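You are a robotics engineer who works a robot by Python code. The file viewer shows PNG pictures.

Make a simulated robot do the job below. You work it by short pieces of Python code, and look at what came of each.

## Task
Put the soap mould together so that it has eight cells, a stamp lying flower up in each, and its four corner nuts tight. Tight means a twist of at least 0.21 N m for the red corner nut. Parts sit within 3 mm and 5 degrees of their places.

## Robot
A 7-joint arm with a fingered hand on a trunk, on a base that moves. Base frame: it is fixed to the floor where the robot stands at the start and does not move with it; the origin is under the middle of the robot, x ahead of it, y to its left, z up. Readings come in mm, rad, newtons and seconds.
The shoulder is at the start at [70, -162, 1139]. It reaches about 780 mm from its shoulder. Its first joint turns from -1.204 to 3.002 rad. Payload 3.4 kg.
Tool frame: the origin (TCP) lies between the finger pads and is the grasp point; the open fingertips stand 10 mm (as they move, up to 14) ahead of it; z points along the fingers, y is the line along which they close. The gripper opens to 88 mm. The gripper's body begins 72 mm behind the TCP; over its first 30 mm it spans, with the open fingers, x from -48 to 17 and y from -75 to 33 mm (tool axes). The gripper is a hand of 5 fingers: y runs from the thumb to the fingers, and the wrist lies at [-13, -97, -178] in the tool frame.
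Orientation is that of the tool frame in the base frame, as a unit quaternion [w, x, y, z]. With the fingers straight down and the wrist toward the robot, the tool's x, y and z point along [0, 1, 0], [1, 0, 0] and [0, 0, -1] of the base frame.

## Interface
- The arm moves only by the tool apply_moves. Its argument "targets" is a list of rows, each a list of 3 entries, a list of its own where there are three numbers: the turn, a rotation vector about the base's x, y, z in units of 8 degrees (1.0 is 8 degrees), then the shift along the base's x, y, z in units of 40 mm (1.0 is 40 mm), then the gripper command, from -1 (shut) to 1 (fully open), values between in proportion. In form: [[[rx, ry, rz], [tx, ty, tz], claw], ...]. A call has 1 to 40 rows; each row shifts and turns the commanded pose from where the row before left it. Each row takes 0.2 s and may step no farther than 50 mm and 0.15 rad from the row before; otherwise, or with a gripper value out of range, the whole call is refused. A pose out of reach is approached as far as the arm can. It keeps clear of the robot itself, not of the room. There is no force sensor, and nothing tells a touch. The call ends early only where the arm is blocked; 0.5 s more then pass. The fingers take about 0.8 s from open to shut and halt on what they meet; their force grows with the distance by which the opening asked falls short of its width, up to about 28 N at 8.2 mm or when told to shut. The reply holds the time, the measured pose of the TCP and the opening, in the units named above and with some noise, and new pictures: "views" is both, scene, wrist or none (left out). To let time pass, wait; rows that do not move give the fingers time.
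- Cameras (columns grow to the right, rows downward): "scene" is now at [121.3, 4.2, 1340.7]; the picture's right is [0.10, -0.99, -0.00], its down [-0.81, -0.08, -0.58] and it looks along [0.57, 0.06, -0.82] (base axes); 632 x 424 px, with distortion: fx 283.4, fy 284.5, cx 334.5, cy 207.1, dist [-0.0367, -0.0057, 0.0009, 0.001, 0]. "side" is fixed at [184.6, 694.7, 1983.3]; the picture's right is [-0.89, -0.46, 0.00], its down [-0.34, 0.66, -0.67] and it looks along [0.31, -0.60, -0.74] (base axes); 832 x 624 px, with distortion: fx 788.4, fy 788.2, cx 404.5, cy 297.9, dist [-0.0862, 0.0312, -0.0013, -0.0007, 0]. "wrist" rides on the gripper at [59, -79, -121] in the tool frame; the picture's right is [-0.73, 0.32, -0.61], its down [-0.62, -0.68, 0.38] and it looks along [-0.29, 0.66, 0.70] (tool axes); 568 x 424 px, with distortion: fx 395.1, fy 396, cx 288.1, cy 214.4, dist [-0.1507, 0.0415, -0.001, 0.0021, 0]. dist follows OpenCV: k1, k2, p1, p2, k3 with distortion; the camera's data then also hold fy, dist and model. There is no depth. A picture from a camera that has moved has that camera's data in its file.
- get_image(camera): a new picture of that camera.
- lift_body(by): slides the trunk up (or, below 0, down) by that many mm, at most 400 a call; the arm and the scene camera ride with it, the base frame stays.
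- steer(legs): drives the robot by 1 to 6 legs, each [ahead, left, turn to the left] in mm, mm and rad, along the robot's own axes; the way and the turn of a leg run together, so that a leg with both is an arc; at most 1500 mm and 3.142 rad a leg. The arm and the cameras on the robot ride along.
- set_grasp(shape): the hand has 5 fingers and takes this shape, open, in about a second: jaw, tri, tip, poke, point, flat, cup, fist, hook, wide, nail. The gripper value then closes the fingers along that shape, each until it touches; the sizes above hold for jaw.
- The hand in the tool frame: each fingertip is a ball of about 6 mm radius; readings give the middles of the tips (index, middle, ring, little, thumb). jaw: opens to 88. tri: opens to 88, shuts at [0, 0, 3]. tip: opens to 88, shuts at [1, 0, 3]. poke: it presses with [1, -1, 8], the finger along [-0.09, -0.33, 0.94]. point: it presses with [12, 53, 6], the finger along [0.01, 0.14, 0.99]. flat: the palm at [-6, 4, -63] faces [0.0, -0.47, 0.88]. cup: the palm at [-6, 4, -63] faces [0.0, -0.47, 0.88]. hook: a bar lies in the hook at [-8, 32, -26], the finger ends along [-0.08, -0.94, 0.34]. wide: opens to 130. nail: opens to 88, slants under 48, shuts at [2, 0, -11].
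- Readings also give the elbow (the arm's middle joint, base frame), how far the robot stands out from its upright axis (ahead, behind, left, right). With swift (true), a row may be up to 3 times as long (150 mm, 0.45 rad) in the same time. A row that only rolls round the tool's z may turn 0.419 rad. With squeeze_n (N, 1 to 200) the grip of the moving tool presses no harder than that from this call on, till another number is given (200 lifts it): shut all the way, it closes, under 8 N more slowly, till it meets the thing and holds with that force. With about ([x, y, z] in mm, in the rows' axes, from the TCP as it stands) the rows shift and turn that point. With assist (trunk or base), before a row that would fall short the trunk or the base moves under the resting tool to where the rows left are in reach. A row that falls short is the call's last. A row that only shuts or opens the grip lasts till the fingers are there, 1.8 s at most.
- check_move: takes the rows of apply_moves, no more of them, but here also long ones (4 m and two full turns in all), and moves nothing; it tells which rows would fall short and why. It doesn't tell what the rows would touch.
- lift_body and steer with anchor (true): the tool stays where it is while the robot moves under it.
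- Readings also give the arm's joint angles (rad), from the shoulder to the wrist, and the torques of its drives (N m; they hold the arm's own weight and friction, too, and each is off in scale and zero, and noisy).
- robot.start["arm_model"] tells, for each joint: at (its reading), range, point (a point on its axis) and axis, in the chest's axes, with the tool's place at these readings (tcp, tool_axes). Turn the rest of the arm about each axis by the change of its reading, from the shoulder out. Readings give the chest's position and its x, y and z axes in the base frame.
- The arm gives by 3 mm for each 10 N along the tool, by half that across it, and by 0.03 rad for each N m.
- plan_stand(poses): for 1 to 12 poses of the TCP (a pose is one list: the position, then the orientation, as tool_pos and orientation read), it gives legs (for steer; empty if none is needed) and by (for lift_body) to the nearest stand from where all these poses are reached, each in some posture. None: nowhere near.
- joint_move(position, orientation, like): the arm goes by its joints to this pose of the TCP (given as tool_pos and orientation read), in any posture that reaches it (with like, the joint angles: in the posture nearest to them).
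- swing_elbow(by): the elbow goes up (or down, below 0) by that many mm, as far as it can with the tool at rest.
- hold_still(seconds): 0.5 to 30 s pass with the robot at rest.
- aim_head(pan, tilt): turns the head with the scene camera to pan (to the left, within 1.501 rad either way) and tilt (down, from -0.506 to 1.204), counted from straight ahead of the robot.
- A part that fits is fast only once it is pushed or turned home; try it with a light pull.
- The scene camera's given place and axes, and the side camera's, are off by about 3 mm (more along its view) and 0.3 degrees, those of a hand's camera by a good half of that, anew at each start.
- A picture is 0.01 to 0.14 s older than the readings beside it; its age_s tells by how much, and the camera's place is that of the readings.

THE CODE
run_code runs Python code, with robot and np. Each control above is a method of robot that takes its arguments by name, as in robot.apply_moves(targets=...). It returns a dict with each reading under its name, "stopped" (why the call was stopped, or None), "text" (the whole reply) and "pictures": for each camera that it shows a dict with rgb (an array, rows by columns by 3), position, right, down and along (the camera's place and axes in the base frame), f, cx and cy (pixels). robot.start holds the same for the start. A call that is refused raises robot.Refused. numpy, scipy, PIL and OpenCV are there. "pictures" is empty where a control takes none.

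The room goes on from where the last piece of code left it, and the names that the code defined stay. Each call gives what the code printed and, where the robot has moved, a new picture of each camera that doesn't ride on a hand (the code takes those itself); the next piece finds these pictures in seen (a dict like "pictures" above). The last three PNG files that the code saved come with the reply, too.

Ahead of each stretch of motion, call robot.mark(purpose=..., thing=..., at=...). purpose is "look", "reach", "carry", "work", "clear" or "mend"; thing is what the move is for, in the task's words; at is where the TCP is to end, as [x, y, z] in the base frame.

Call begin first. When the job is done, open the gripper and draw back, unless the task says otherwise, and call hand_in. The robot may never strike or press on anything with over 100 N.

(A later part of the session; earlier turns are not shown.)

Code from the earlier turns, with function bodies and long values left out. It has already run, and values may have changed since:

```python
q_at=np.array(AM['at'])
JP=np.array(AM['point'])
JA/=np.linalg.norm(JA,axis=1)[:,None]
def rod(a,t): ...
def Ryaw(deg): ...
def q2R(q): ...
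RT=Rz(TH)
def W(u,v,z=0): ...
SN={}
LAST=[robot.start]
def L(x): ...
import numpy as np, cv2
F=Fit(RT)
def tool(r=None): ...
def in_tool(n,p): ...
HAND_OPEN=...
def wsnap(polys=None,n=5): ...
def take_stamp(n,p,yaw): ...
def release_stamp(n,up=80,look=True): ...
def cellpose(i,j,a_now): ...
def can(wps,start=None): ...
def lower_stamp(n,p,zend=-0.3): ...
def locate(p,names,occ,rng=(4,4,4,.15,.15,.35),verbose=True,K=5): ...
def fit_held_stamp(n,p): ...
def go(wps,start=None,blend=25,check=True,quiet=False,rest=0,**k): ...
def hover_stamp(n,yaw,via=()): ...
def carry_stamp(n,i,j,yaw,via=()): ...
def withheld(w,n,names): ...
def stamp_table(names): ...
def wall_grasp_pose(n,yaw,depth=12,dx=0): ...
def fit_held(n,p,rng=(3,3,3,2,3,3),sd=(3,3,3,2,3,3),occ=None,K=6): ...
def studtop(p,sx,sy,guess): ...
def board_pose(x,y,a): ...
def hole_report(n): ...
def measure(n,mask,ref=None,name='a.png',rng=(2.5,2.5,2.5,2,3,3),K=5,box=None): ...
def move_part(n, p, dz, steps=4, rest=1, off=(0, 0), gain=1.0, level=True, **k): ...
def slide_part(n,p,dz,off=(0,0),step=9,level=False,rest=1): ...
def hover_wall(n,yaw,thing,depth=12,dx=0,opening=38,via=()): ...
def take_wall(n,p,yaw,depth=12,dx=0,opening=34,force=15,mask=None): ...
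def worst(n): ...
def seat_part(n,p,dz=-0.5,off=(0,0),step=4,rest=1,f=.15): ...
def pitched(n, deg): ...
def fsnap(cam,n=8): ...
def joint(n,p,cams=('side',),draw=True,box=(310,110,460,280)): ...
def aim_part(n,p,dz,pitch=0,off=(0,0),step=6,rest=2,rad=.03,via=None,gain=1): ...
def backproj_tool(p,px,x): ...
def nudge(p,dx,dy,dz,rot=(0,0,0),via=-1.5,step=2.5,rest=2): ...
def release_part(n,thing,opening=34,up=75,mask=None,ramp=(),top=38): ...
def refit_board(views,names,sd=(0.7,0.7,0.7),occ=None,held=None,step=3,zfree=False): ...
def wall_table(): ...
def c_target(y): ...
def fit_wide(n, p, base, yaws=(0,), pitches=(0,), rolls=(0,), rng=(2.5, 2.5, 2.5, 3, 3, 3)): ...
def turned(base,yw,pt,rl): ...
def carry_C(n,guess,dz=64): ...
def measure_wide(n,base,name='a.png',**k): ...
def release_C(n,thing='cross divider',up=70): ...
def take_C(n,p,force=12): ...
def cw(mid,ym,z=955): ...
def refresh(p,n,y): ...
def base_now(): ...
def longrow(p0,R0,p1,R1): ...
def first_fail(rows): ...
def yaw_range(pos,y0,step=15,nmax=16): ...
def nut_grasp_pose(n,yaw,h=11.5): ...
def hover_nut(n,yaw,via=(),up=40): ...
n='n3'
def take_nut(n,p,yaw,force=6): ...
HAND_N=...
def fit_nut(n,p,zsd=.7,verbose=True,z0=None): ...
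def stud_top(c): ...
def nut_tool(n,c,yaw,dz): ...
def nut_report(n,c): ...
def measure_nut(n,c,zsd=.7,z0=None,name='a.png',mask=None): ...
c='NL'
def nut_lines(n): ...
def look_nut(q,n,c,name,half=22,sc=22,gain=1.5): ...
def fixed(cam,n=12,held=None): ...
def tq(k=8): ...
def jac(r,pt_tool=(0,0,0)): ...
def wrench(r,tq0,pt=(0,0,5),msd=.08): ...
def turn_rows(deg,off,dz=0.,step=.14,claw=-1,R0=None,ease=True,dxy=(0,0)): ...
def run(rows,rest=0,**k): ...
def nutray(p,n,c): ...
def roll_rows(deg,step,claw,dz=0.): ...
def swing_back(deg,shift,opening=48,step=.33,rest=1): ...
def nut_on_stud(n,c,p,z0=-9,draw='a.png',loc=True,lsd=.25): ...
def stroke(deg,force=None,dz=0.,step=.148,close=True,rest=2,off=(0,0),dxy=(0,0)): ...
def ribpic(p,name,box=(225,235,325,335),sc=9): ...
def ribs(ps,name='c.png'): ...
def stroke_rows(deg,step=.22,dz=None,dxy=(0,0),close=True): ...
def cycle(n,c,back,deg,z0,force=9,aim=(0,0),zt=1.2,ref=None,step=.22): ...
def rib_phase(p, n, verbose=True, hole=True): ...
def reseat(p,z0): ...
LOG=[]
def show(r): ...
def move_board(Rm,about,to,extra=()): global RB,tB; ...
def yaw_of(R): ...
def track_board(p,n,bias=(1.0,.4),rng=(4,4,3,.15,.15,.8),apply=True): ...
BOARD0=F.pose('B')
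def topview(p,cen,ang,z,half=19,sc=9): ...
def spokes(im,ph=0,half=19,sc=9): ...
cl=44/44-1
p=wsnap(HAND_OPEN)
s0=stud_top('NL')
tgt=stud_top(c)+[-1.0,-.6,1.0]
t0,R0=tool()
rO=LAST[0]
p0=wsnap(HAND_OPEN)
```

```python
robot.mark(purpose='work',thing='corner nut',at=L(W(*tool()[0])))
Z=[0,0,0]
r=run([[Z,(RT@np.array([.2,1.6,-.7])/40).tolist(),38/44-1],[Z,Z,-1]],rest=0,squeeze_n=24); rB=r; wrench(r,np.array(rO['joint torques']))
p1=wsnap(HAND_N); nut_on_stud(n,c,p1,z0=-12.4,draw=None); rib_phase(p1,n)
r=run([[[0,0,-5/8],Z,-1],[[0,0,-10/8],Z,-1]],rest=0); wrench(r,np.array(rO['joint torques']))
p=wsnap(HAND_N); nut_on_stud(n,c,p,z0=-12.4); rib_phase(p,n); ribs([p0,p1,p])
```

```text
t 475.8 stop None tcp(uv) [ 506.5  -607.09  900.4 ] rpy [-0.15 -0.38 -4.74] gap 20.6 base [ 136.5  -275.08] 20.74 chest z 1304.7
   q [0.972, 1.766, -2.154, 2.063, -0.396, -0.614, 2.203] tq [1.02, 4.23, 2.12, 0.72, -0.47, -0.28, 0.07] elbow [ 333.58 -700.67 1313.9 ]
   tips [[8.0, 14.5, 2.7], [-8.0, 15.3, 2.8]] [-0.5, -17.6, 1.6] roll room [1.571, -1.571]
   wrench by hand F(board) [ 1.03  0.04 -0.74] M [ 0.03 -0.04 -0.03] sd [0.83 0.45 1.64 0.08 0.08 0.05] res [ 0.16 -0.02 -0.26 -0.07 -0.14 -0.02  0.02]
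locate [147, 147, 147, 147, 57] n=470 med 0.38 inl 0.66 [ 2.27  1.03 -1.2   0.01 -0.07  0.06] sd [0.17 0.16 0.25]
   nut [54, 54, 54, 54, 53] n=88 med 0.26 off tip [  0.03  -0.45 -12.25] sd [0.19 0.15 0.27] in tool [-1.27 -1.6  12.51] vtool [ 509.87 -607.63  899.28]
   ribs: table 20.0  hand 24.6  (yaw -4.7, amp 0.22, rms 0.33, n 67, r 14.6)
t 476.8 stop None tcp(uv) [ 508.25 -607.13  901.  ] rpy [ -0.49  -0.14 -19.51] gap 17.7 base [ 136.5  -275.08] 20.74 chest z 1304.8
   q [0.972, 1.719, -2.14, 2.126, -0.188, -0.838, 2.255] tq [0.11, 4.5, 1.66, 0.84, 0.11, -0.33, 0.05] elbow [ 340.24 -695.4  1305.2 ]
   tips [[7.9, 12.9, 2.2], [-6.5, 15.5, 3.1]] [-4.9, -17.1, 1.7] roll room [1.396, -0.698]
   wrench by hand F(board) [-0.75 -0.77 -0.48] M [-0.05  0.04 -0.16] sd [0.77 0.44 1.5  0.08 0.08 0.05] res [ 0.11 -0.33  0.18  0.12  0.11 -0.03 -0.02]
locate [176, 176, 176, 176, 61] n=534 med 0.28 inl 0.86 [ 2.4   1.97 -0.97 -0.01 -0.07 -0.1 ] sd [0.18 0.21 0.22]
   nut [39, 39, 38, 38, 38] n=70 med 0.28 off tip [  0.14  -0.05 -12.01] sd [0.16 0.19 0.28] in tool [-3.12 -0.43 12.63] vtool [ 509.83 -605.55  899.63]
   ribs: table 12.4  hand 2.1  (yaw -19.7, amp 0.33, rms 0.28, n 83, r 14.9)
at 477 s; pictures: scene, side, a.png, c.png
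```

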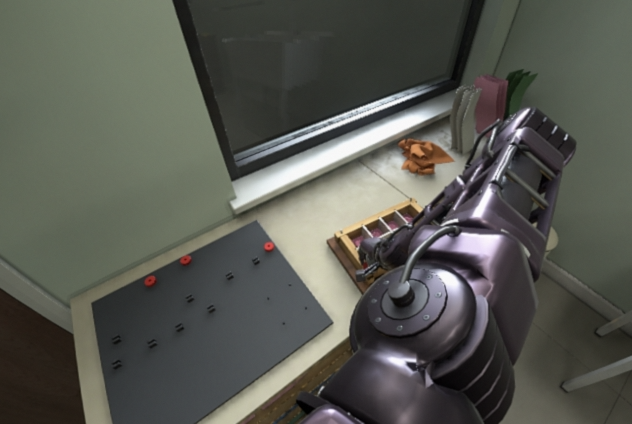

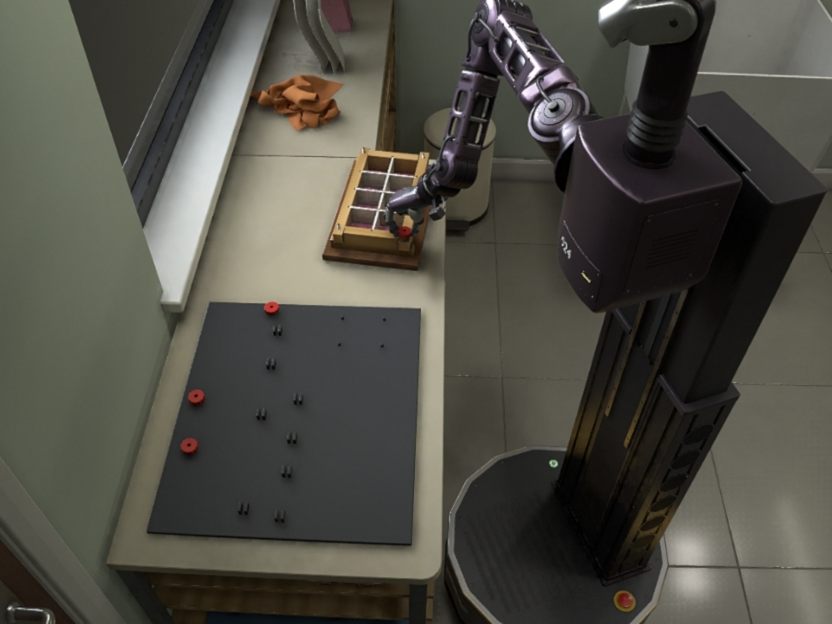

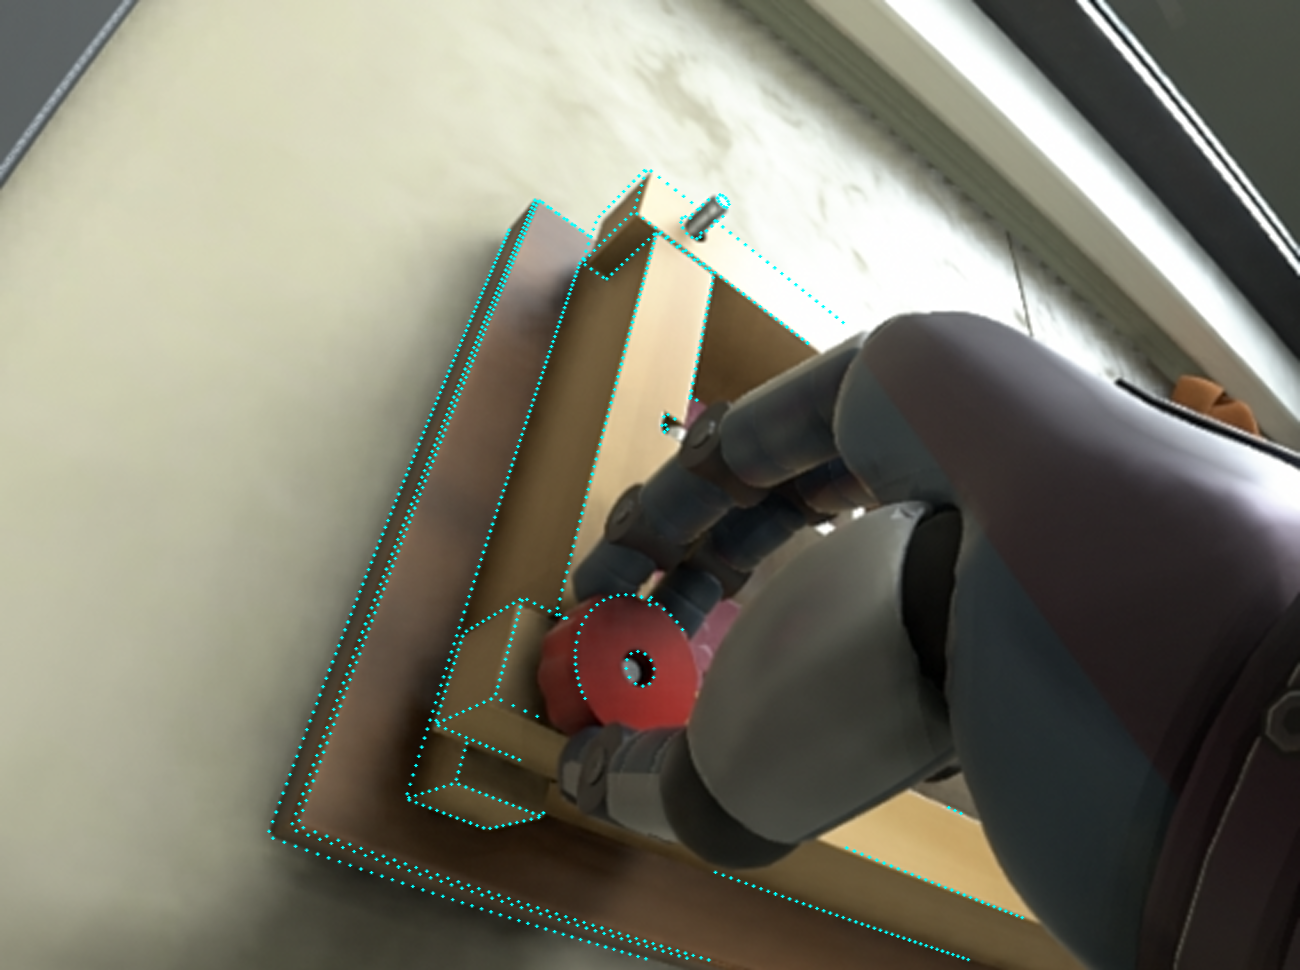

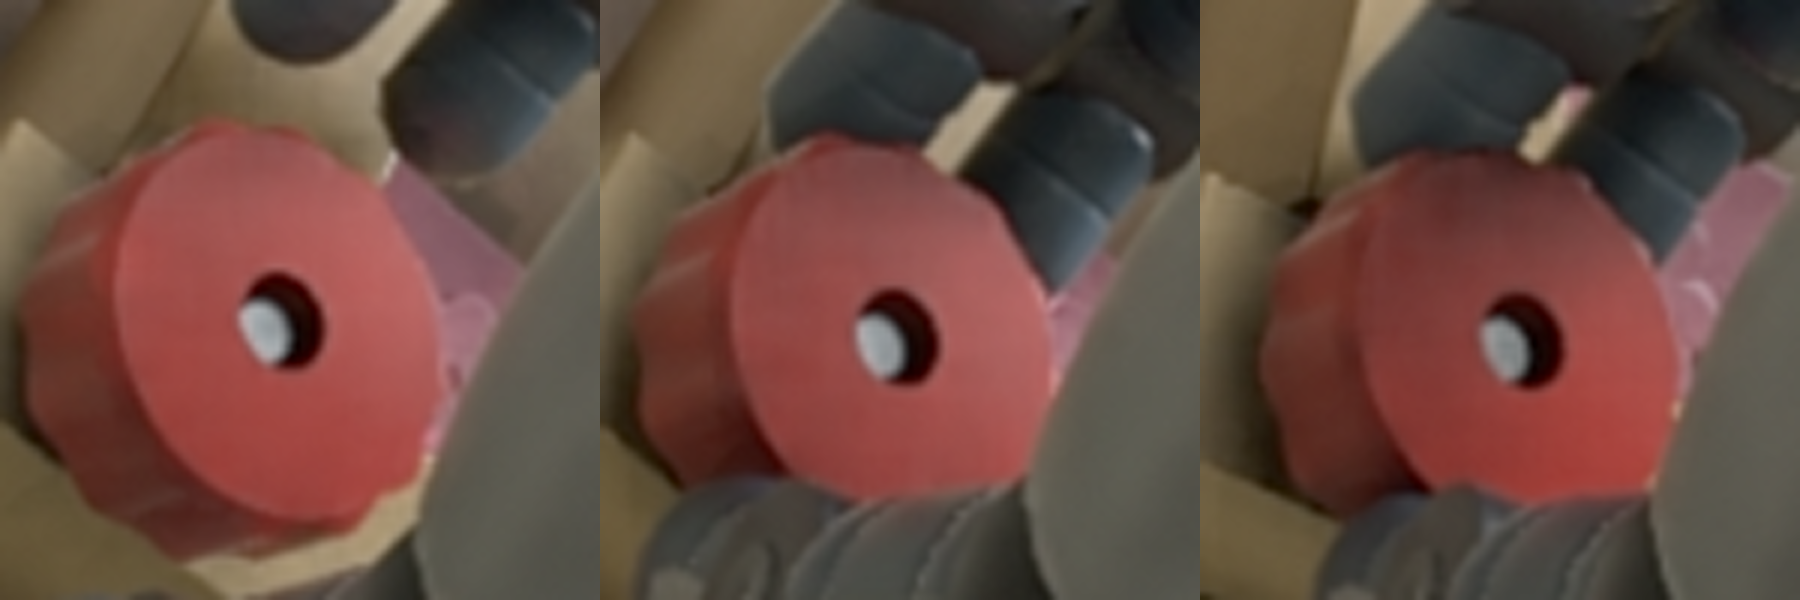

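```python
def frames(q):
    R=np.eye(3); t=np.zeros(3); out=[]
    for i in range(7):
        P_=R@JP[i]+t; a=R@JA[i]; Ri=rod(JA[i],q[i]-q_at[i]); t=t+R@(JP[i]-Ri@JP[i]); R=R@Ri; out.append((P_/1000,a,R.copy()))
    return out
def greg(s):
    fr_=frames(np.array(s['joint angles'])); up=np.array(s['chest axes'])@np.array([0,0,9.81]); Y=np.zeros((7,28))
    for j in range(7):
        pj,aj,_=fr_[j]; w=np.cross(up,aj)
        for i in range(j,7):
            pi_,_,Ri=fr_[i]; Y[j,4*i]=w@(pi_-pj); Y[j,4*i+1:4*i+4]=w@Ri
    return Y
ST={}
for k_,x in SN.items():
    s=x.get('state')
    if s and 'joint torques' in s: ST[s['time']]=s
for s in LOG: ST[s['time']]=s
TS=sorted(ST); print(len(TS))
YY=np.array([greg(ST[t]) for t in TS]); TT=np.array([ST[t]['joint torques'] for t in TS]); GAP=np.array([ST[t]['finger_gap'] for t in TS]); TS=np.array(TS)
use=(TS<384)|(GAP>40)
use&=~np.isin(TS,[471.2])
GM=[];RES=np.zeros_like(TT)
for j in range(7):
    A=np.c_[YY[:,j],np.ones(len(TS))]; w=use*1.; s0=[.4,.4,.2,.2,.08,.08,.03][j]; reg=np.r_[np.tile([1/1.5,1/.15,1/.15,1/.15],7),1/.5]
    for it_ in range(15):
        co=np.linalg.lstsq(np.vstack([A*(w/s0)[:,None],np.diag(reg)]),np.r_[TT[:,j]*w/s0,np.zeros(29)],rcond=None)[0]; e=TT[:,j]-A@co; w=use/np.sqrt(1+(e/(1.5*s0))**2)
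    GM.append(co); RES[:,j]=e; print(j+1,'mad %.3f'%(1.48*np.median(np.abs(e[use]))),'pct',np.percentile(e[use],[5,25,50,75,95]),'off %.2f'%co[-1])
GM=np.array(GM)
def gfree(s): return (np.c_[greg(s),np.ones(7)]*GM).sum(1)
for t,e,g in zip(TS,RES,GAP):
    if t>383: print(t,g,e)
```

```text
156
1 mad 0.331 pct [-0.84 -0.2  -0.04  0.27  0.64] off 0.09
2 mad 0.337 pct [-0.53 -0.22 -0.03  0.23  0.55] off -0.12
3 mad 0.148 pct [-0.55 -0.1   0.    0.09  0.21] off -0.04
4 mad 0.223 pct [-0.39 -0.14  0.    0.16  0.43] off 0.15
5 mad 0.099 pct [-0.15 -0.07  0.01  0.07  0.25] off 0.04
6 mad 0.051 pct [-0.08 -0.03 -0.    0.03  0.1 ] off 0.39
7 mad 0.029 pct [-0.04 -0.02 -0.    0.02  0.04] off 0.13
383.3 21.5 [-0.02 -0.2  -0.03  0.53  0.25  0.21  0.03]
384.8 21.5 [-1.04 -0.42 -0.26  1.05  0.5   0.34  0.02]
386.0 20.7 [-1.07 -0.57 -0.52  1.48  0.56 -0.01 -0.05]
388.7 20.4 [-0.61 -0.38 -1.49  1.1  -0.    0.36  0.05]
394.0 20.5 [-1.02  0.49 -1.04  0.02  0.6  -0.06 -0.08]
399.3 50.1 [ 0.45  0.34  0.22 -0.04  0.05  0.06  0.02]
405.5 18.5 [-0.22  1.84 -0.25 -1.82 -0.28 -0.26 -0.02]
409.9 17.9 [-0.05 -0.75  0.02  1.41  0.26  0.27  0.01]
416.2 48.7 [-0.19 -0.45  0.07 -0.39 -0.   -0.01 -0.02]
424.3 19.2 [ 0.11  0.07 -0.21  1.37  0.8   0.19 -0.07]
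429.7 48.0 [-0.25  0.19 -0.11  0.09 -0.18 -0.07 -0.04]
437.6 19.0 [ 0.77 -0.83  0.5   0.14 -0.02  0.28  0.04]
443.1 48.7 [-0.14  0.28 -0.05  0.11 -0.15 -0.04  0.02]
449.6 22.3 [0.63 0.22 0.75 0.96 0.31 0.2  0.1 ]
451.2 21.9 [0.12 0.2  0.33 0.9  0.1  0.18 0.06]
453.3 21.8 [-0.3  -0.3   0.32  0.57  0.07  0.15  0.01]
456.0 21.8 [ 1.24 -0.59  1.01 -0.8  -0.59 -0.13  0.12]
459.0 43.7 [ 0.63  0.31 -0.27  0.06  0.08 -0.05  0.02]
462.2 16.0 [-0.62  0.92 -0.65 -1.09  0.67 -0.43  0.05]
463.7 15.8 [ 0.71 -0.28  0.47  0.18 -0.18  0.14  0.15]
465.5 16.0 [ 1.72 -0.73  1.71 -0.54 -1.19  0.03  0.23]
468.1 49.9 [-0.36  0.36 -0.17 -0.04 -0.05  0.07  0.01]
471.2 44.8 [ 1.34 -3.71  0.73  6.36 -0.9   1.69  0.07]
472.4 44.3 [ 0.5   0.55 -0.03  0.04 -0.   -0.03  0.02]
474.3 42.7 [ 0.07  0.11  0.01 -0.07  0.01 -0.   -0.02]
475.8 20.6 [ 0.51 -0.05  0.08 -0.37 -0.16 -0.12  0.04]
476.8 17.7 [-0.8   0.3  -0.34 -0.51  0.5  -0.16  0.02]
at 477 s; pictures: none, as the robot has not moved
```

```python
TSD=np.array([.35,.35,.16,.22,.1,.055,.03])
def twist(s,pt=(0,0,3),msd=.05,verbose=True):
    J=jac(s,pt); d=np.array(s['joint torques'])-gfree(s); Rt=RT.T@q2R(s['orientation']); J=np.c_[J[:,:3]@Rt,J[:,3:]@Rt]
    A=np.vstack([J/TSD[:,None],np.diag([1/20,1/20,1/8,1/msd,1/msd,1/1.])]); b=np.r_[d/TSD,np.zeros(6)]
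    w=np.linalg.lstsq(A,b,rcond=None)[0]; sd=np.sqrt(np.diag(np.linalg.inv(A.T@A)))
    if verbose: print('   t %.1f tool F'%s['time'],w[:3],'M',w[3:5],'TWIST %.2f +- %.2f'%(w[5],sd[5]),'res/sd',((d-J@w)/TSD).round(1),'thumb',s['fingertips'][4])
    return w
for t in TS[TS>383]: twist(ST[t])
print(jac(LAST[0]))
```

```text
t 383.3 tool F [-0.63  1.37 -0.77] M [0.   0.01] TWIST 0.02 +- 0.04 res/sd [ 0.1 -0.3  0.   0.2 -0.2  0.   0.1] thumb [0.2, -19.2, 2.0]
   t 384.8 tool F [-1.25  3.15  0.34] M [-0.    0.01] TWIST 0.03 +- 0.04 res/sd [-1.6 -0.7  0.7 -0.4  0.   0.1  0. ] thumb [0.2, -19.2, 2.0]
   t 386.0 tool F [-2.25  3.68  3.86] M [ 0. -0.] TWIST 0.02 +- 0.04 res/sd [-0.8  0.3  0.4  0.1 -0.  -0.  -0. ] thumb [1.2, -18.7, 2.6]
   t 388.7 tool F [2.48 1.98 3.76] M [-0.01 -0.02] TWIST 0.00 +- 0.04 res/sd [ 1.   0.9 -0.9  0.2  1.1 -0.1 -0.5] thumb [-0.7, -19.1, 2.2]
   t 394.0 tool F [-2.29 -0.25  1.31] M [ 0.01 -0.02] TWIST 0.03 +- 0.05 res/sd [ 0.2 -0.2  0.5 -0.6  0.9  0.  -0.3] thumb [0.6, -17.8, 3.0]
   t 399.3 tool F [-0.02 -0.23 -1.21] M [ 0.01 -0.01] TWIST 0.03 +- 0.05 res/sd [ 0.6  1.   0.  -0.3  0.3 -0.1 -0.2] thumb [0.0, -31.6, 3.2]
   t 405.5 tool F [-0.63 -4.5  -3.5 ] M [-0.    0.02] TWIST -0.00 +- 0.04 res/sd [ 1.1 -0.8 -0.3 -1.2 -0.4  0.5  0.3] thumb [2.1, -18.4, 3.1]
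   t 409.9 tool F [-0.89 -3.4  -2.18] M [-0.01  0.  ] TWIST 0.06 +- 0.05 res/sd [-0.4 -1.  -0.3  0.3 -0.4 -0.2  0.2] thumb [1.4, -18.1, 3.0]
   t 416.2 tool F [0.5  0.44 0.82] M [-0.   -0.02] TWIST -0.02 +- 0.05 res/sd [-0.5 -1.2  0.5 -0.8  0.9  0.1 -0.2] thumb [0.4, -31.1, 2.9]
   t 424.3 tool F [-2.35 -3.88 -3.18] M [ 0.02 -0.03] TWIST 0.07 +- 0.05 res/sd [ 1.3  0.4  1.  -1.2  2.1  0.2 -0.7] thumb [0.4, -16.6, 2.3]
   t 429.7 tool F [0.21 0.28 0.98] M [0.   0.02] TWIST -0.08 +- 0.05 res/sd [-0.5  0.8 -0.3  0.8 -1.  -0.1  0.3] thumb [0.1, -30.3, 2.0]
   t 437.6 tool F [ 1.3  -0.9   0.43] M [ 0.   -0.02] TWIST 0.03 +- 0.05 res/sd [ 0.8 -0.9  0.1 -0.6  1.  -0.1 -0.2] thumb [0.9, -18.0, 3.7]
   t 443.1 tool F [0.2  0.16 0.54] M [0.   0.02] TWIST -0.01 +- 0.05 res/sd [-0.4  0.9 -0.3  0.9 -1.1 -0.1  0.3] thumb [0.3, -30.5, 3.2]
   t 449.6 tool F [ 0.16  1.54 -2.02] M [ 0.01 -0.02] TWIST 0.10 +- 0.04 res/sd [-0.2  1.4  0.1  1.8 -0.  -0.6 -0.2] thumb [-0.3, -18.0, 1.0]
   t 451.2 tool F [ 0.8   0.59 -1.31] M [ 0.01 -0.02] TWIST 0.05 +- 0.04 res/sd [-0.4  1.   0.3  1.9 -0.  -0.8 -0.2] thumb [-0.3, -18.0, 1.0]
   t 453.3 tool F [ 0.48 -1.29 -2.93] M [0.01 0.  ] TWIST -0.02 +- 0.04 res/sd [-0.9 -1.   0.3 -0.1  0.6 -0.  -0.1] thumb [-0.3, -18.0, 1.0]
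   t 456.0 tool F [ 2.69  1.77 -0.4 ] M [-0.01 -0.  ] TWIST 0.01 +- 0.05 res/sd [ 0.5 -0.9 -0.4  0.  -0.1 -0.2  0.1] thumb [-2.5, -17.7, 1.5]
   t 459.0 tool F [-0.2  -0.48 -0.46] M [-0.   -0.01] TWIST 0.04 +- 0.04 res/sd [ 2.2  0.2 -0.9  0.4  0.3 -0.3 -0.2] thumb [0.3, -28.6, 2.6]
   t 462.2 tool F [-2.26  1.11  1.64] M [ 0.02 -0.03] TWIST 0.20 +- 0.05 res/sd [ 0.7 -0.2  1.3 -0.2  2.4  0.  -0.7] thumb [-3.8, -17.4, 1.5]
   t 463.7 tool F [ 1.39 -0.18 -0.09] M [-0.    0.01] TWIST 0.12 +- 0.05 res/sd [ 0.4  0.3 -0.6  0.2 -0.6  0.1  0.2] thumb [-3.2, -16.5, 0.8]
   t 465.5 tool F [ 4.72  1.37 -0.7 ] M [-0.02  0.04] TWIST 0.02 +- 0.05 res/sd [-0.7 -0.7 -1.4  1.5 -2.3 -0.3  0.8] thumb [2.6, -16.7, 2.3]
   t 468.1 tool F [0.02 0.33 1.15] M [0.01 0.02] TWIST -0.00 +- 0.05 res/sd [-0.6  1.1 -0.1  0.5 -0.7  0.3  0.2] thumb [1.2, -31.2, 1.9]
   t 471.2 tool F [10.27 -5.28 -8.87] M [-0.05 -0.06] TWIST -0.29 +- 0.04 res/sd [ 0.3 -2.6 -2.2  3.2 -1.7 -2.9 -0. ] thumb [0.2, -29.9, 3.1]
   t 472.4 tool F [-0.15 -0.68 -1.7 ] M [0.   0.01] TWIST 0.02 +- 0.04 res/sd [ 1.5  0.4 -0.5 -0.2 -0.1  0.2  0. ] thumb [0.2, -29.9, 3.1]
   t 474.3 tool F [-0.13 -0.01 -0.07] M [0. 0.] TWIST -0.02 +- 0.04 res/sd [ 0.2  0.2  0.1 -0.1  0.3  0.2 -0.1] thumb [-0.2, -27.7, 1.9]
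   t 475.8 tool F [-0.21  1.04  0.92] M [-0.01  0.01] TWIST 0.03 +- 0.04 res/sd [ 0.8  0.1 -0.9 -0.3 -1.6 -0.   0.4] thumb [-0.5, -17.6, 1.6]
   t 476.8 tool F [-1.14  0.07  1.53] M [ 0.02 -0.02] TWIST 0.12 +- 0.04 res/sd [-0.7 -0.2  1.5  0.1  2.3  0.1 -0.6] thumb [-4.9, -17.1, 1.7]
[[ 0.38  0.14  0.16  0.35 -0.94  0.  ]
 [-0.09 -0.42  0.16 -0.53 -0.2  -0.83]
 [ 0.41  0.11  0.19  0.23 -0.97  0.08]
 [-0.14  0.42  0.04  0.89  0.25  0.39]
 [-0.11 -0.04 -0.06  0.22  0.53 -0.82]
 [-0.06  0.19 -0.06  0.79  0.39  0.46]
 [ 0.02  0.02  0.01  0.57 -0.21 -0.8 ]]
at 477 s; pictures: none, as the robot has not moved
```

```python
def tstep(deg,dxyz=(0,0,0),rest=0,tool_dx=0,draw='a.png'):
    global p
    pF=p; sh=RT@(np.array(dxyz,float)+tool()[1][:,0]*tool_dx)/40; k=max(2,int(np.ceil(deg/7.)))
    r=run([[[0,0,-deg/k/8],(sh/k).tolist(),-1]]*k,rest=rest); w=twist(r)
    p=wsnap(HAND_N); nut_on_stud(n,c,p,z0=-12.4,draw=draw,lsd=.6); rib_phase(p,n); ribs([pF,p]); return w
w=tstep(12)
```

```text
t 477.7 stop None tcp(uv) [ 508.3  -607.49  901.2 ] rpy [ -0.08  -0.09 -31.42] gap 16.0 base [ 136.5  -275.08] 20.74 chest z 1304.7
   q [0.983, 1.679, -2.126, 2.155, -0.038, -0.99, 2.337] tq [1.3, 4.8, 2.32, 0.59, -0.54, -0.39, 0.13] elbow [ 352.8  -693.33 1300.  ]
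   tips [[9.1, 12.0, 2.3], [-11.0, 14.5, 2.9]] [-0.9, -17.0, 2.1] roll room [1.222, -1.92]
   t 477.7 tool F [-0.16  2.01  1.19] M [0.01 0.02] TWIST 0.09 +- 0.05 res/sd [-0.7  1.4  0.  -0.5 -0.7  0.7  0.3] thumb [-0.9, -17.0, 2.1]
locate [193, 193, 193, 193, 58] n=694 med 0.25 inl 0.84 [ 3.04  1.94 -0.34 -0.07 -0.03  0.04] sd [0.18 0.18 0.18]
   nut [37, 37, 37, 37, 37] n=68 med 0.27 off tip [  0.45  -0.68 -13.04] sd [0.2  0.38 0.49] in tool [-3.61  0.46 13.43] vtool [ 510.13 -605.73  899.4 ]
   ribs: table 11.9  hand 13.5  (yaw -31.6, amp 0.23, rms 0.10, n 68, r 14.9)
at 478 s; pictures: scene, side, a.png, c.png
```

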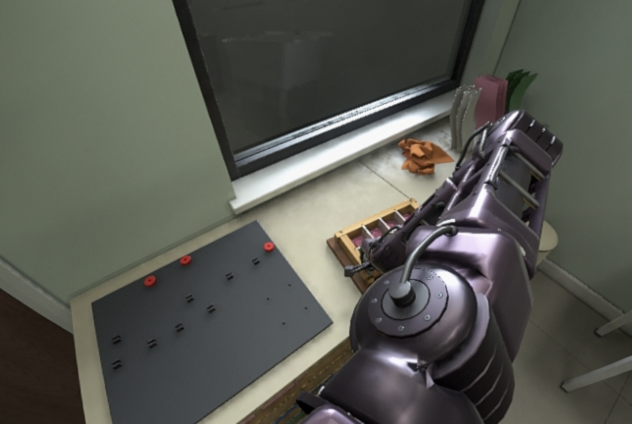

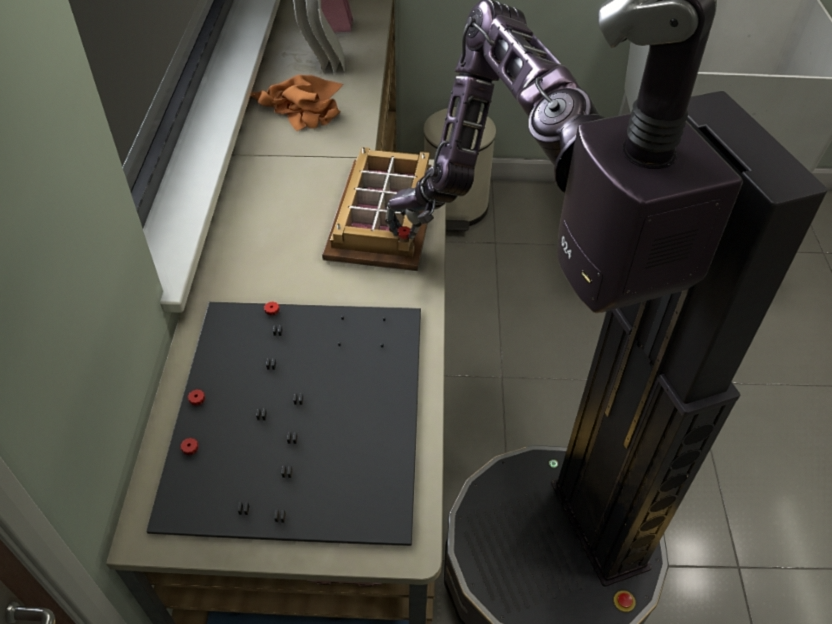

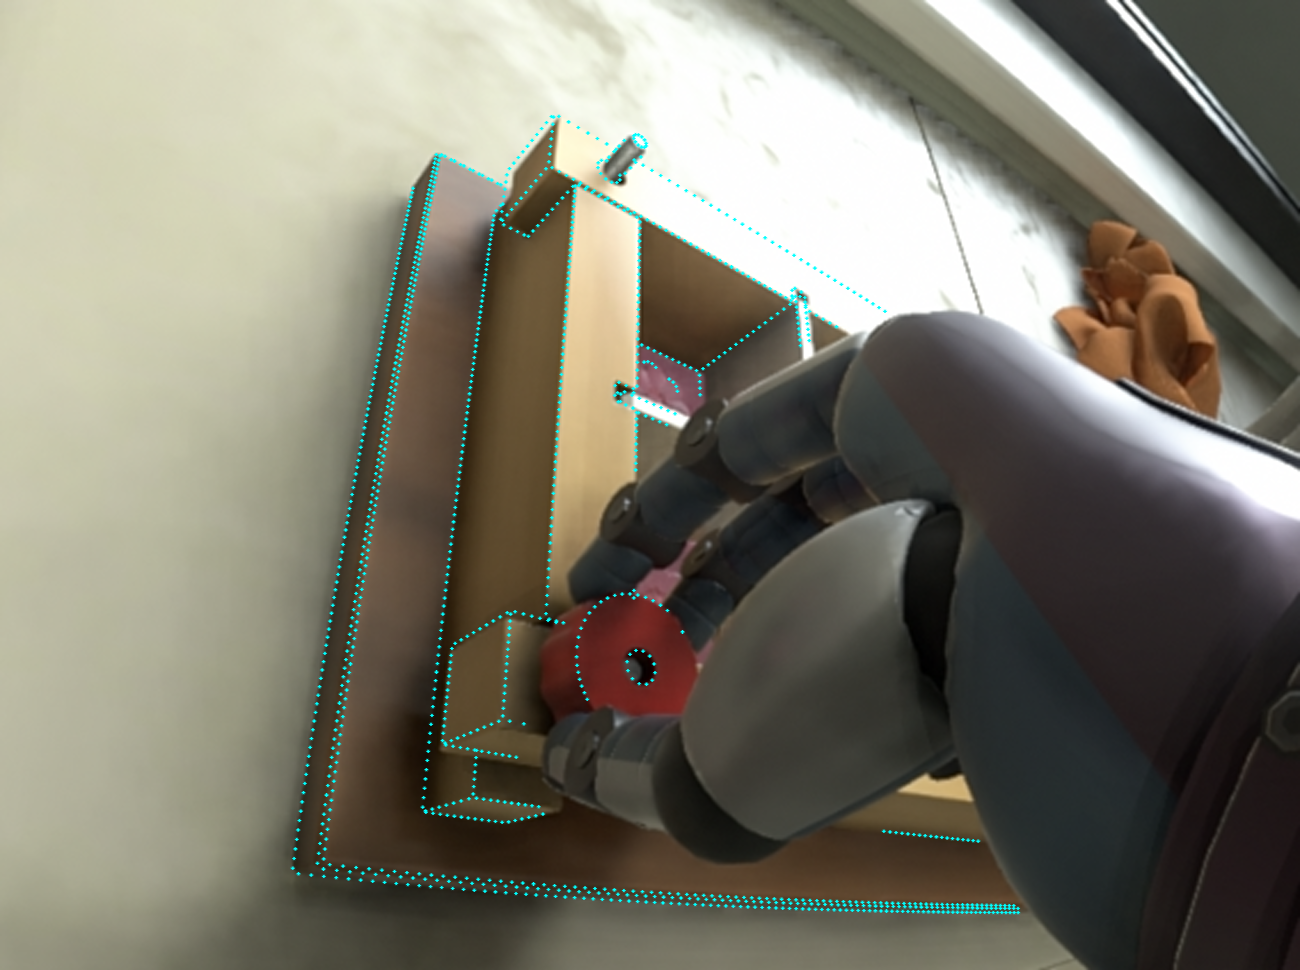

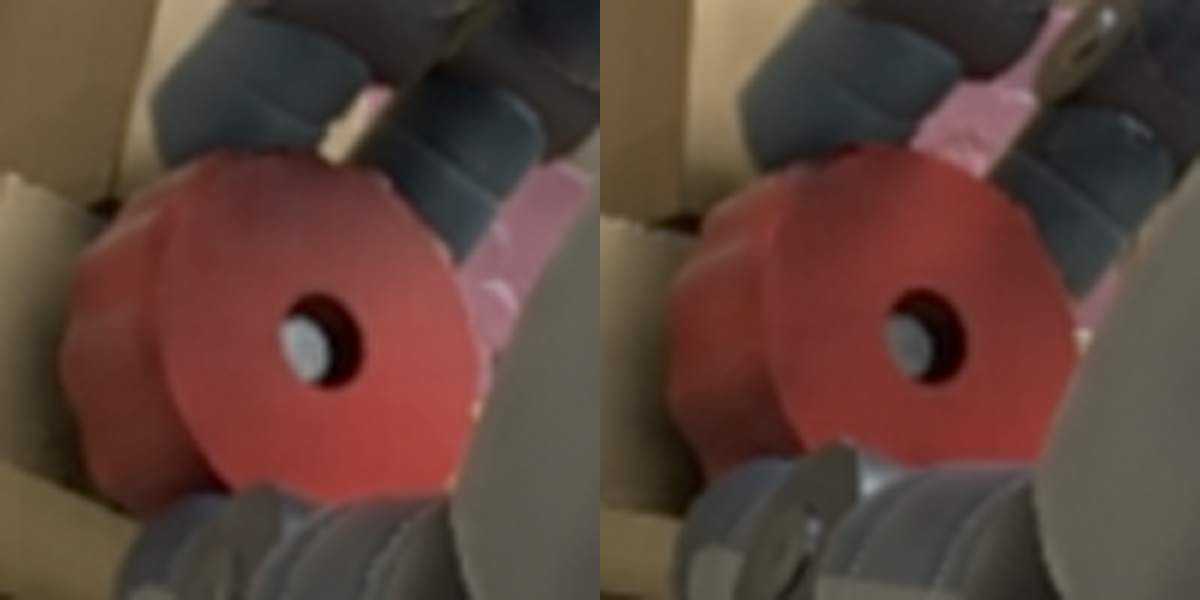

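```python
ps_=[p]
for i in range(3):
    w=tstep(5); ps_.append(p)
    if abs(in_tool(n,p)[1][0]+2)>4.5 or np.hypot(*w[:2])>4.5: break
ribs(ps_)
```

```text
t 478.4 stop None tcp(uv) [ 508.39 -607.53  900.9 ] rpy [ -0.07  -0.09 -36.13] gap 15.8 base [ 136.5  -275.08] 20.74 chest z 1304.8
   q [0.988, 1.66, -2.119, 2.161, 0.021, -1.047, 2.375] tq [2.27, 4.11, 2.28, 0.64, -0.22, -0.48, 0.24] elbow [ 357.97 -692.22 1292.5 ]
   tips [[9.4, 12.2, 2.8], [-9.1, 15.3, 3.3]] [-0.9, -17.0, 2.1] roll room [1.047, -1.047]
   t 478.4 tool F [0.2  2.11 1.71] M [ 0.01 -0.02] TWIST 0.27 +- 0.05 res/sd [ 1.6 -0.5  0.   0.   1.2 -0.2 -0.4] thumb [-0.9, -17.0, 2.1]
locate [161, 161, 160, 160, 72] n=663 med 0.29 inl 0.80 [ 1.97  1.74 -0.44 -0.01  0.11  0.49] sd [0.21 0.18 0.2 ]
   nut [36, 36, 36, 36, 36] n=69 med 0.30 off tip [  0.52  -0.28 -12.59] sd [0.17 0.39 0.5 ] in tool [-3.06  0.41 13.03] vtool [ 510.19 -605.95  899.46]
   ribs: table 15.5  hand 21.2  (yaw -35.8, amp 0.38, rms 0.34, n 67, r 15.0)
t 479.3 stop None tcp(uv) [ 508.78 -606.94  900.3 ] rpy [ -0.23  -0.11 -41.52] gap 15.4 base [ 136.5  -275.08] 20.74 chest z 1304.0
   q [0.995, 1.641, -2.107, 2.164, 0.093, -1.108, 2.414] tq [2.16, 3.74, 2.62, 0.62, -0.57, -0.33, 0.2] elbow [ 364.05 -690.54 1290.9 ]
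   tips [[8.2, 13.3, 2.8], [-8.9, 13.1, 3.2]] [0.2, -17.4, 1.8] roll room [1.047, -2.094]
   t 479.3 tool F [1.22 2.71 2.49] M [-0. -0.] TWIST 0.15 +- 0.05 res/sd [-0.1 -0.2  0.1 -0.   0.1 -0.1 -0. ] thumb [0.2, -17.4, 1.8]
locate [215, 215, 215, 215, 112] n=679 med 0.29 inl 0.80 [ 2.64  1.94 -0.68  0.09 -0.07  0.14] sd [0.22 0.15 0.18]
   nut [36, 36, 36, 36, 36] n=67 med 0.37 off tip [  0.13  -0.72 -12.81] sd [0.15 0.41 0.5 ] in tool [-3.07 -0.41 13.08] vtool [ 510.63 -607.02  899.29]
   ribs: table 6.7  hand 18.1  (yaw -41.3, amp 0.36, rms 0.28, n 66, r 14.8)
t 480.1 stop None tcp(uv) [ 506.81 -610.21  900.  ] rpy [ -0.41   0.   -46.61] gap 14.5 base [ 136.5  -275.08] 20.74 chest z 1303.9
   q [1.0, 1.623, -2.094, 2.168, 0.162, -1.162, 2.454] tq [3.6, 3.56, 3.12, 1.42, -0.82, -0.23, 0.24] elbow [ 369.01 -688.67 1287.8 ]
   tips [[11.7, 10.7, 2.9], [-8.9, 13.1, 3.2]] [0.0, -18.0, 1.4] roll room [0.873, -1.222]
   t 480.1 tool F [ 2.29  1.29 -0.72] M [-0.  0.] TWIST 0.14 +- 0.05 res/sd [ 1.7 -0.2 -1.   0.1 -0.3 -0.1  0.1] thumb [0.0, -18.0, 1.4]
locate [220, 220, 218, 216, 214] n=741 med 0.27 inl 0.79 [ 1.02 -1.06 -0.7   0.05  0.03  0.52] sd [0.21 0.12 0.16]
   nut [50, 50, 50, 50, 50] n=87 med 0.27 off tip [  0.52  -0.98 -13.54] sd [0.12 0.38 0.44] in tool [-0.99 -0.11 13.84] vtool [ 509.48 -608.75  899.32]
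   ribs: table 8.1  hand 24.2  (yaw -46.1, amp 0.40, rms 0.27, n 71, r 14.7)
at 480 s; pictures: scene, side, a.png
```

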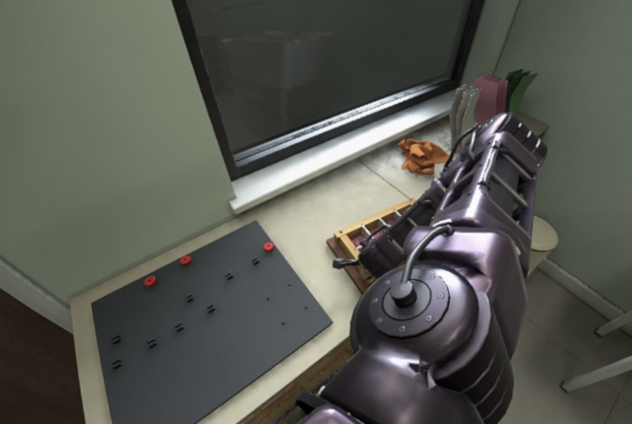

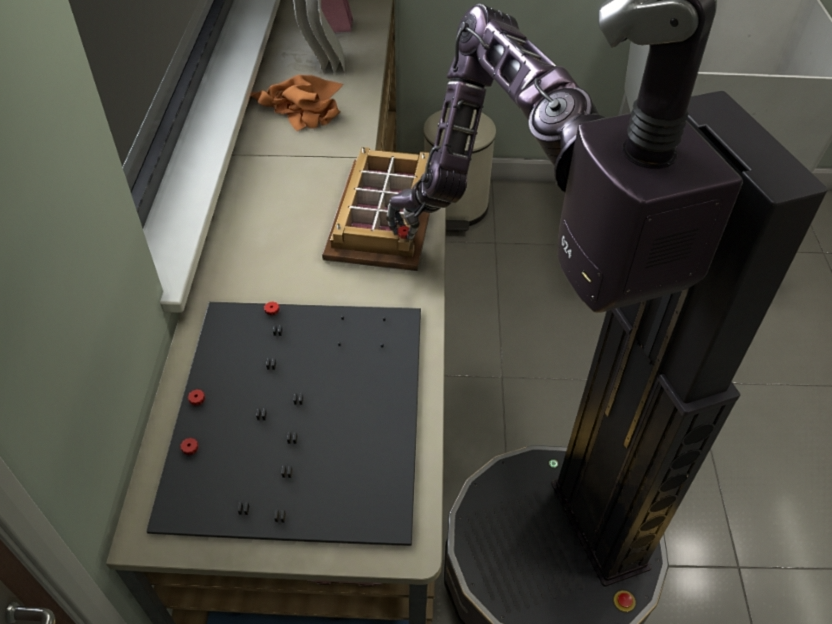

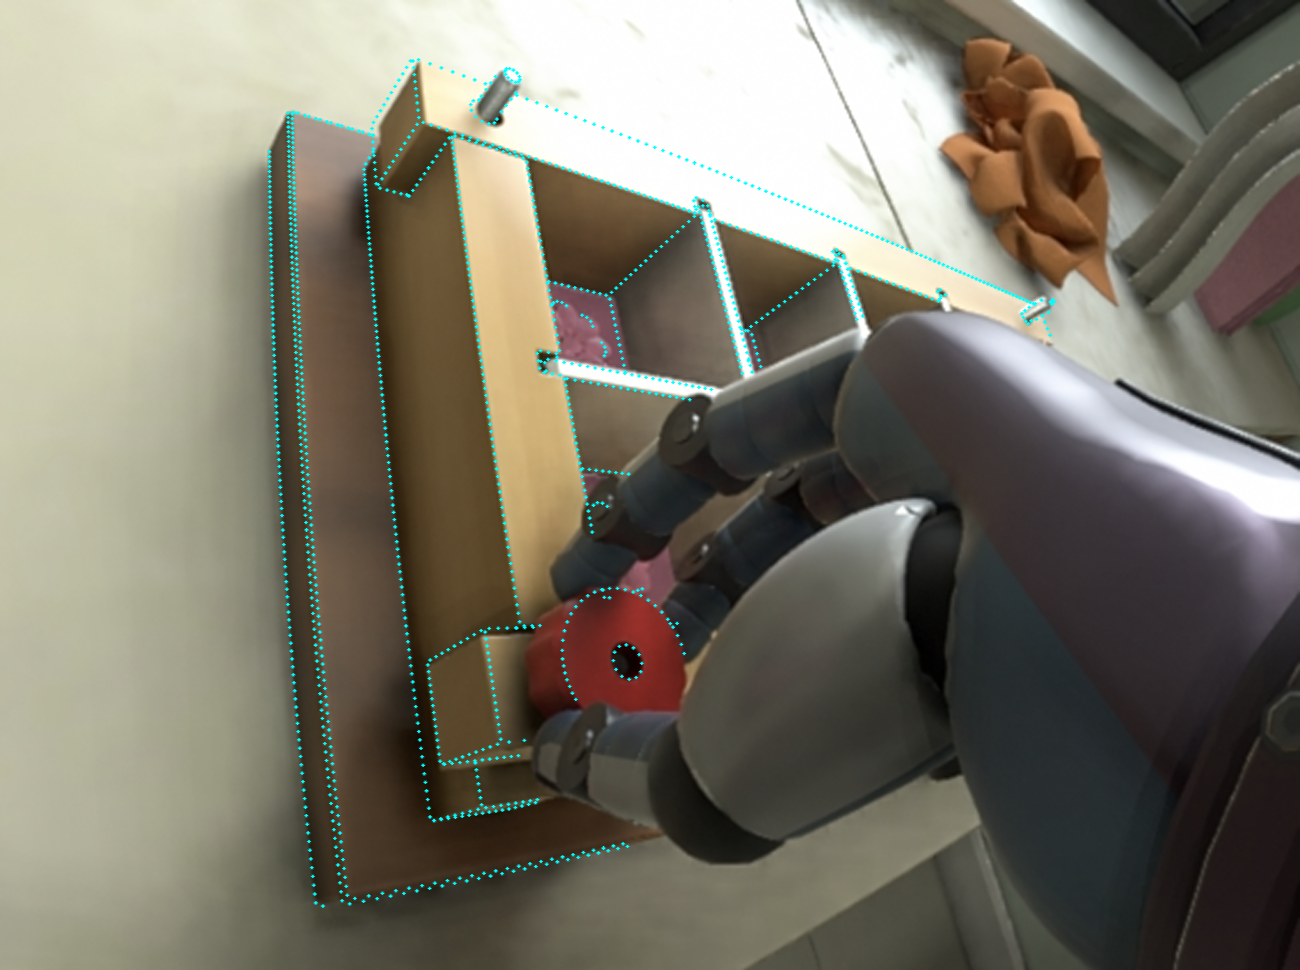

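```python
def hold_twist(k=5,verbose=True):
    rs=[]
    for i in range(k):
        r=robot.hold_still(seconds=.5); rs.append(r); LOG.append({x:r[x] for x in('time','joint angles','joint torques','chest axes','finger_gap','tool_pos','orientation','fingertips')})
        if verbose: twist(r)
    LAST[0]=r; m=dict(r); m['joint torques']=np.mean([x['joint torques'] for x in rs],0); m['fingertips']=np.mean([x['fingertips'] for x in rs],0).round(1).tolist()
    print(' mean:',end=''); w=twist(m); print('   tq sd',np.std([x['joint torques'] for x in rs],0,ddof=1),'tips',m['fingertips'][:2],m['fingertips'][4]); return w
w=hold_twist(5)
pF=p; p=wsnap(HAND_N); nut_on_stud(n,c,p,z0=-12.4,lsd=.6,draw=None); rib_phase(p,n); ribs(ps_+[p],'b.png')
```

```text
t 480.6 tool F [ 2.34  0.87 -1.67] M [-0.    0.01] TWIST 0.07 +- 0.05 res/sd [ 0.7  0.5 -0.9  0.1 -0.9  0.2  0.2] thumb [0.0, -18.0, 1.4]
   t 481.1 tool F [ 2.47  1.44 -0.45] M [-0.01  0.01] TWIST 0.10 +- 0.05 res/sd [ 0.8  0.2 -0.9  0.2 -0.9  0.   0.2] thumb [0.0, -18.0, 1.4]
   t 481.6 tool F [ 2.61  1.16 -0.75] M [-0.    0.03] TWIST 0.11 +- 0.05 res/sd [ 0.7  1.5 -1.1  0.1 -1.3  0.5  0.4] thumb [0.0, -18.0, 1.4]
   t 482.1 tool F [ 2.49  1.   -1.11] M [-0.    0.01] TWIST 0.10 +- 0.05 res/sd [ 0.8  0.5 -0.9  0.1 -0.8  0.2  0.2] thumb [0.0, -18.0, 1.4]
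   t 482.7 tool F [ 2.55  0.93 -1.01] M [-0.01  0.01] TWIST 0.13 +- 0.05 res/sd [ 0.8  0.2 -1.1  0.2 -1.   0.   0.3] thumb [0.0, -18.0, 1.4]
 mean:   t 482.7 tool F [ 2.49  1.08 -1.  ] M [-0.    0.02] TWIST 0.10 +- 0.05 res/sd [ 0.8  0.6 -1.   0.1 -1.   0.2  0.3] thumb [0.0, -18.0, 1.4]
   tq sd [0.03 0.17 0.03 0.1  0.02 0.03 0.02] tips [[11.7, 10.7, 2.9], [-8.9, 13.1, 3.2]] [0.0, -18.0, 1.4]
locate [250, 250, 250, 250, 249] n=755 med 0.25 inl 0.78 [ 1.57 -1.13 -0.79  0.1  -0.1   0.1 ] sd [0.22 0.11 0.17]
   nut [48, 48, 48, 48, 48] n=87 med 0.28 off tip [  0.21  -1.28 -13.68] sd [0.12 0.38 0.44] in tool [-1.39 -0.25 13.87] vtool [ 509.5  -608.85  899.21]
   ribs: table 8.4  hand 24.9  (yaw -46.4, amp 0.46, rms 0.44, n 70, r 14.7)
at 483 s; pictures: scene, side
```

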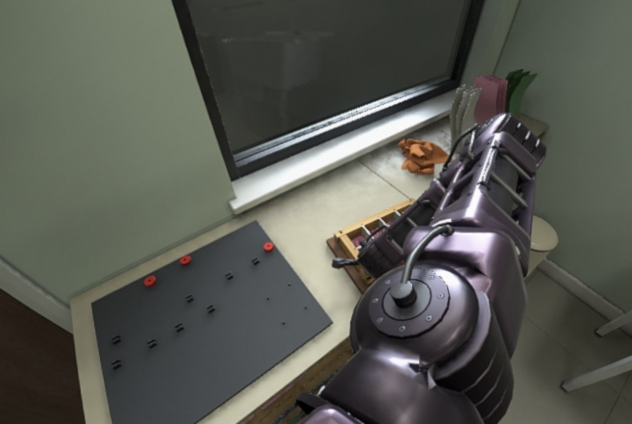

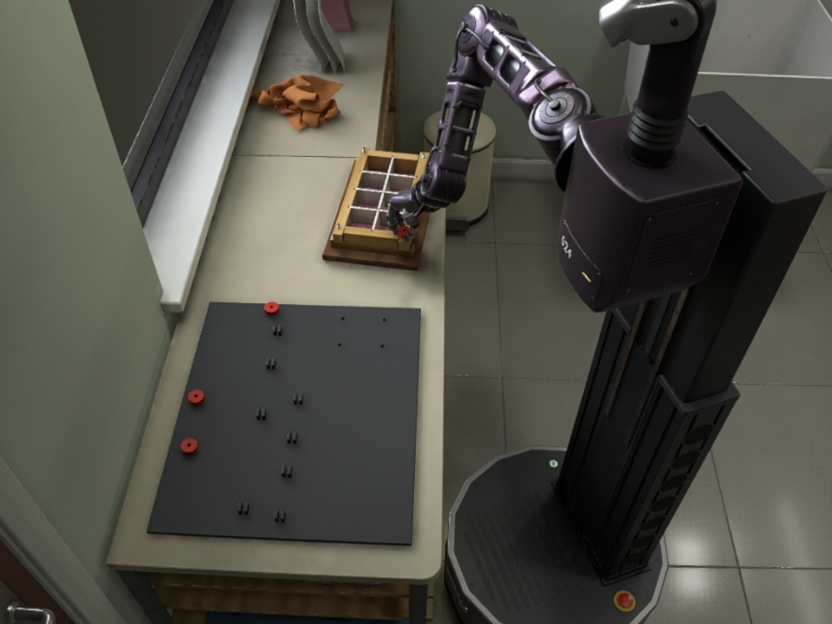

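```python
def grid(ims,name,cols=3):
    while len(ims)%cols: ims=ims+[0*ims[0]]
    cv2.imwrite(name,np.vstack([np.hstack(ims[i:i+cols]) for i in range(0,len(ims),cols)])[...,::-1])
seq=[k for k in SN if k.startswith('w') and SN[k]['state']['time']>474]
print([(k,SN[k]['state']['time']) for k in seq])
grid([ribpic(SN[k],None,box=(215,215,335,345),sc=4) for k in seq[:8]],'a.png',4)
keep=F.pose(n); ims=[]
for k_ in seq[:8]:
    x=SN[k_]; nut_on_stud(n,c,x,z0=-12.4,draw=None,loc=False,lsd=.5); ims.append(spokes(topview(x,F.pose(n)[1],F.G['B.a'],5.2,half=22,sc=10),20,half=22,sc=10))
grid(ims,'b.png',4)
```

```text
[('w184', 474.3), ('w185', 475.8), ('w186', 476.8), ('w187', 477.7), ('w188', 478.4), ('w189', 479.3), ('w190', 480.1), ('w191', 482.7)]
   nut [56, 56, 56, 56, 56] n=87 med 0.24 off tip [  0.66  -0.46 -12.69] sd [0.27 0.25 0.45] in tool [-0.09 -0.35 13.41] vtool [ 509.13 -608.8   899.74]
   nut [58, 58, 58, 57, 57] n=88 med 0.21 off tip [  0.47  -0.73 -12.86] sd [0.3  0.23 0.41] in tool [-1.57 -1.18 13.12] vtool [ 509.87 -607.63  899.28]
   nut [39, 39, 39, 39, 39] n=70 med 0.25 off tip [  0.38  -0.27 -12.41] sd [0.24 0.31 0.44] in tool [-3.28 -0.16 13.03] vtool [ 509.83 -605.55  899.63]
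   nut [36, 36, 36, 36, 36] n=68 med 0.30 off tip [  0.33  -0.52 -12.81] sd [0.19 0.35 0.46] in tool [-3.52  0.28 13.19] vtool [ 510.13 -605.73  899.4 ]
   nut [36, 36, 36, 36, 36] n=69 med 0.28 off tip [  0.47  -0.14 -12.39] sd [0.16 0.36 0.46] in tool [-2.96  0.31 12.83] vtool [ 510.19 -605.95  899.46]
   nut [35, 35, 35, 35, 35] n=67 med 0.37 off tip [  0.06  -0.54 -12.57] sd [0.15 0.37 0.46] in tool [-2.97 -0.57 12.84] vtool [ 510.63 -607.02  899.29]
   nut [49, 49, 49, 48, 48] n=87 med 0.29 off tip [  0.45  -0.78 -13.29] sd [0.12 0.35 0.41] in tool [-0.88 -0.29 13.6 ] vtool [ 509.48 -608.75  899.32]
   nut [47, 47, 47, 47, 46] n=88 med 0.32 off tip [  0.13  -1.01 -13.37] sd [0.12 0.36 0.42] in tool [-1.24 -0.48 13.56] vtool [ 509.5  -608.85  899.21]
at 483 s; pictures: a.png, b.png
```

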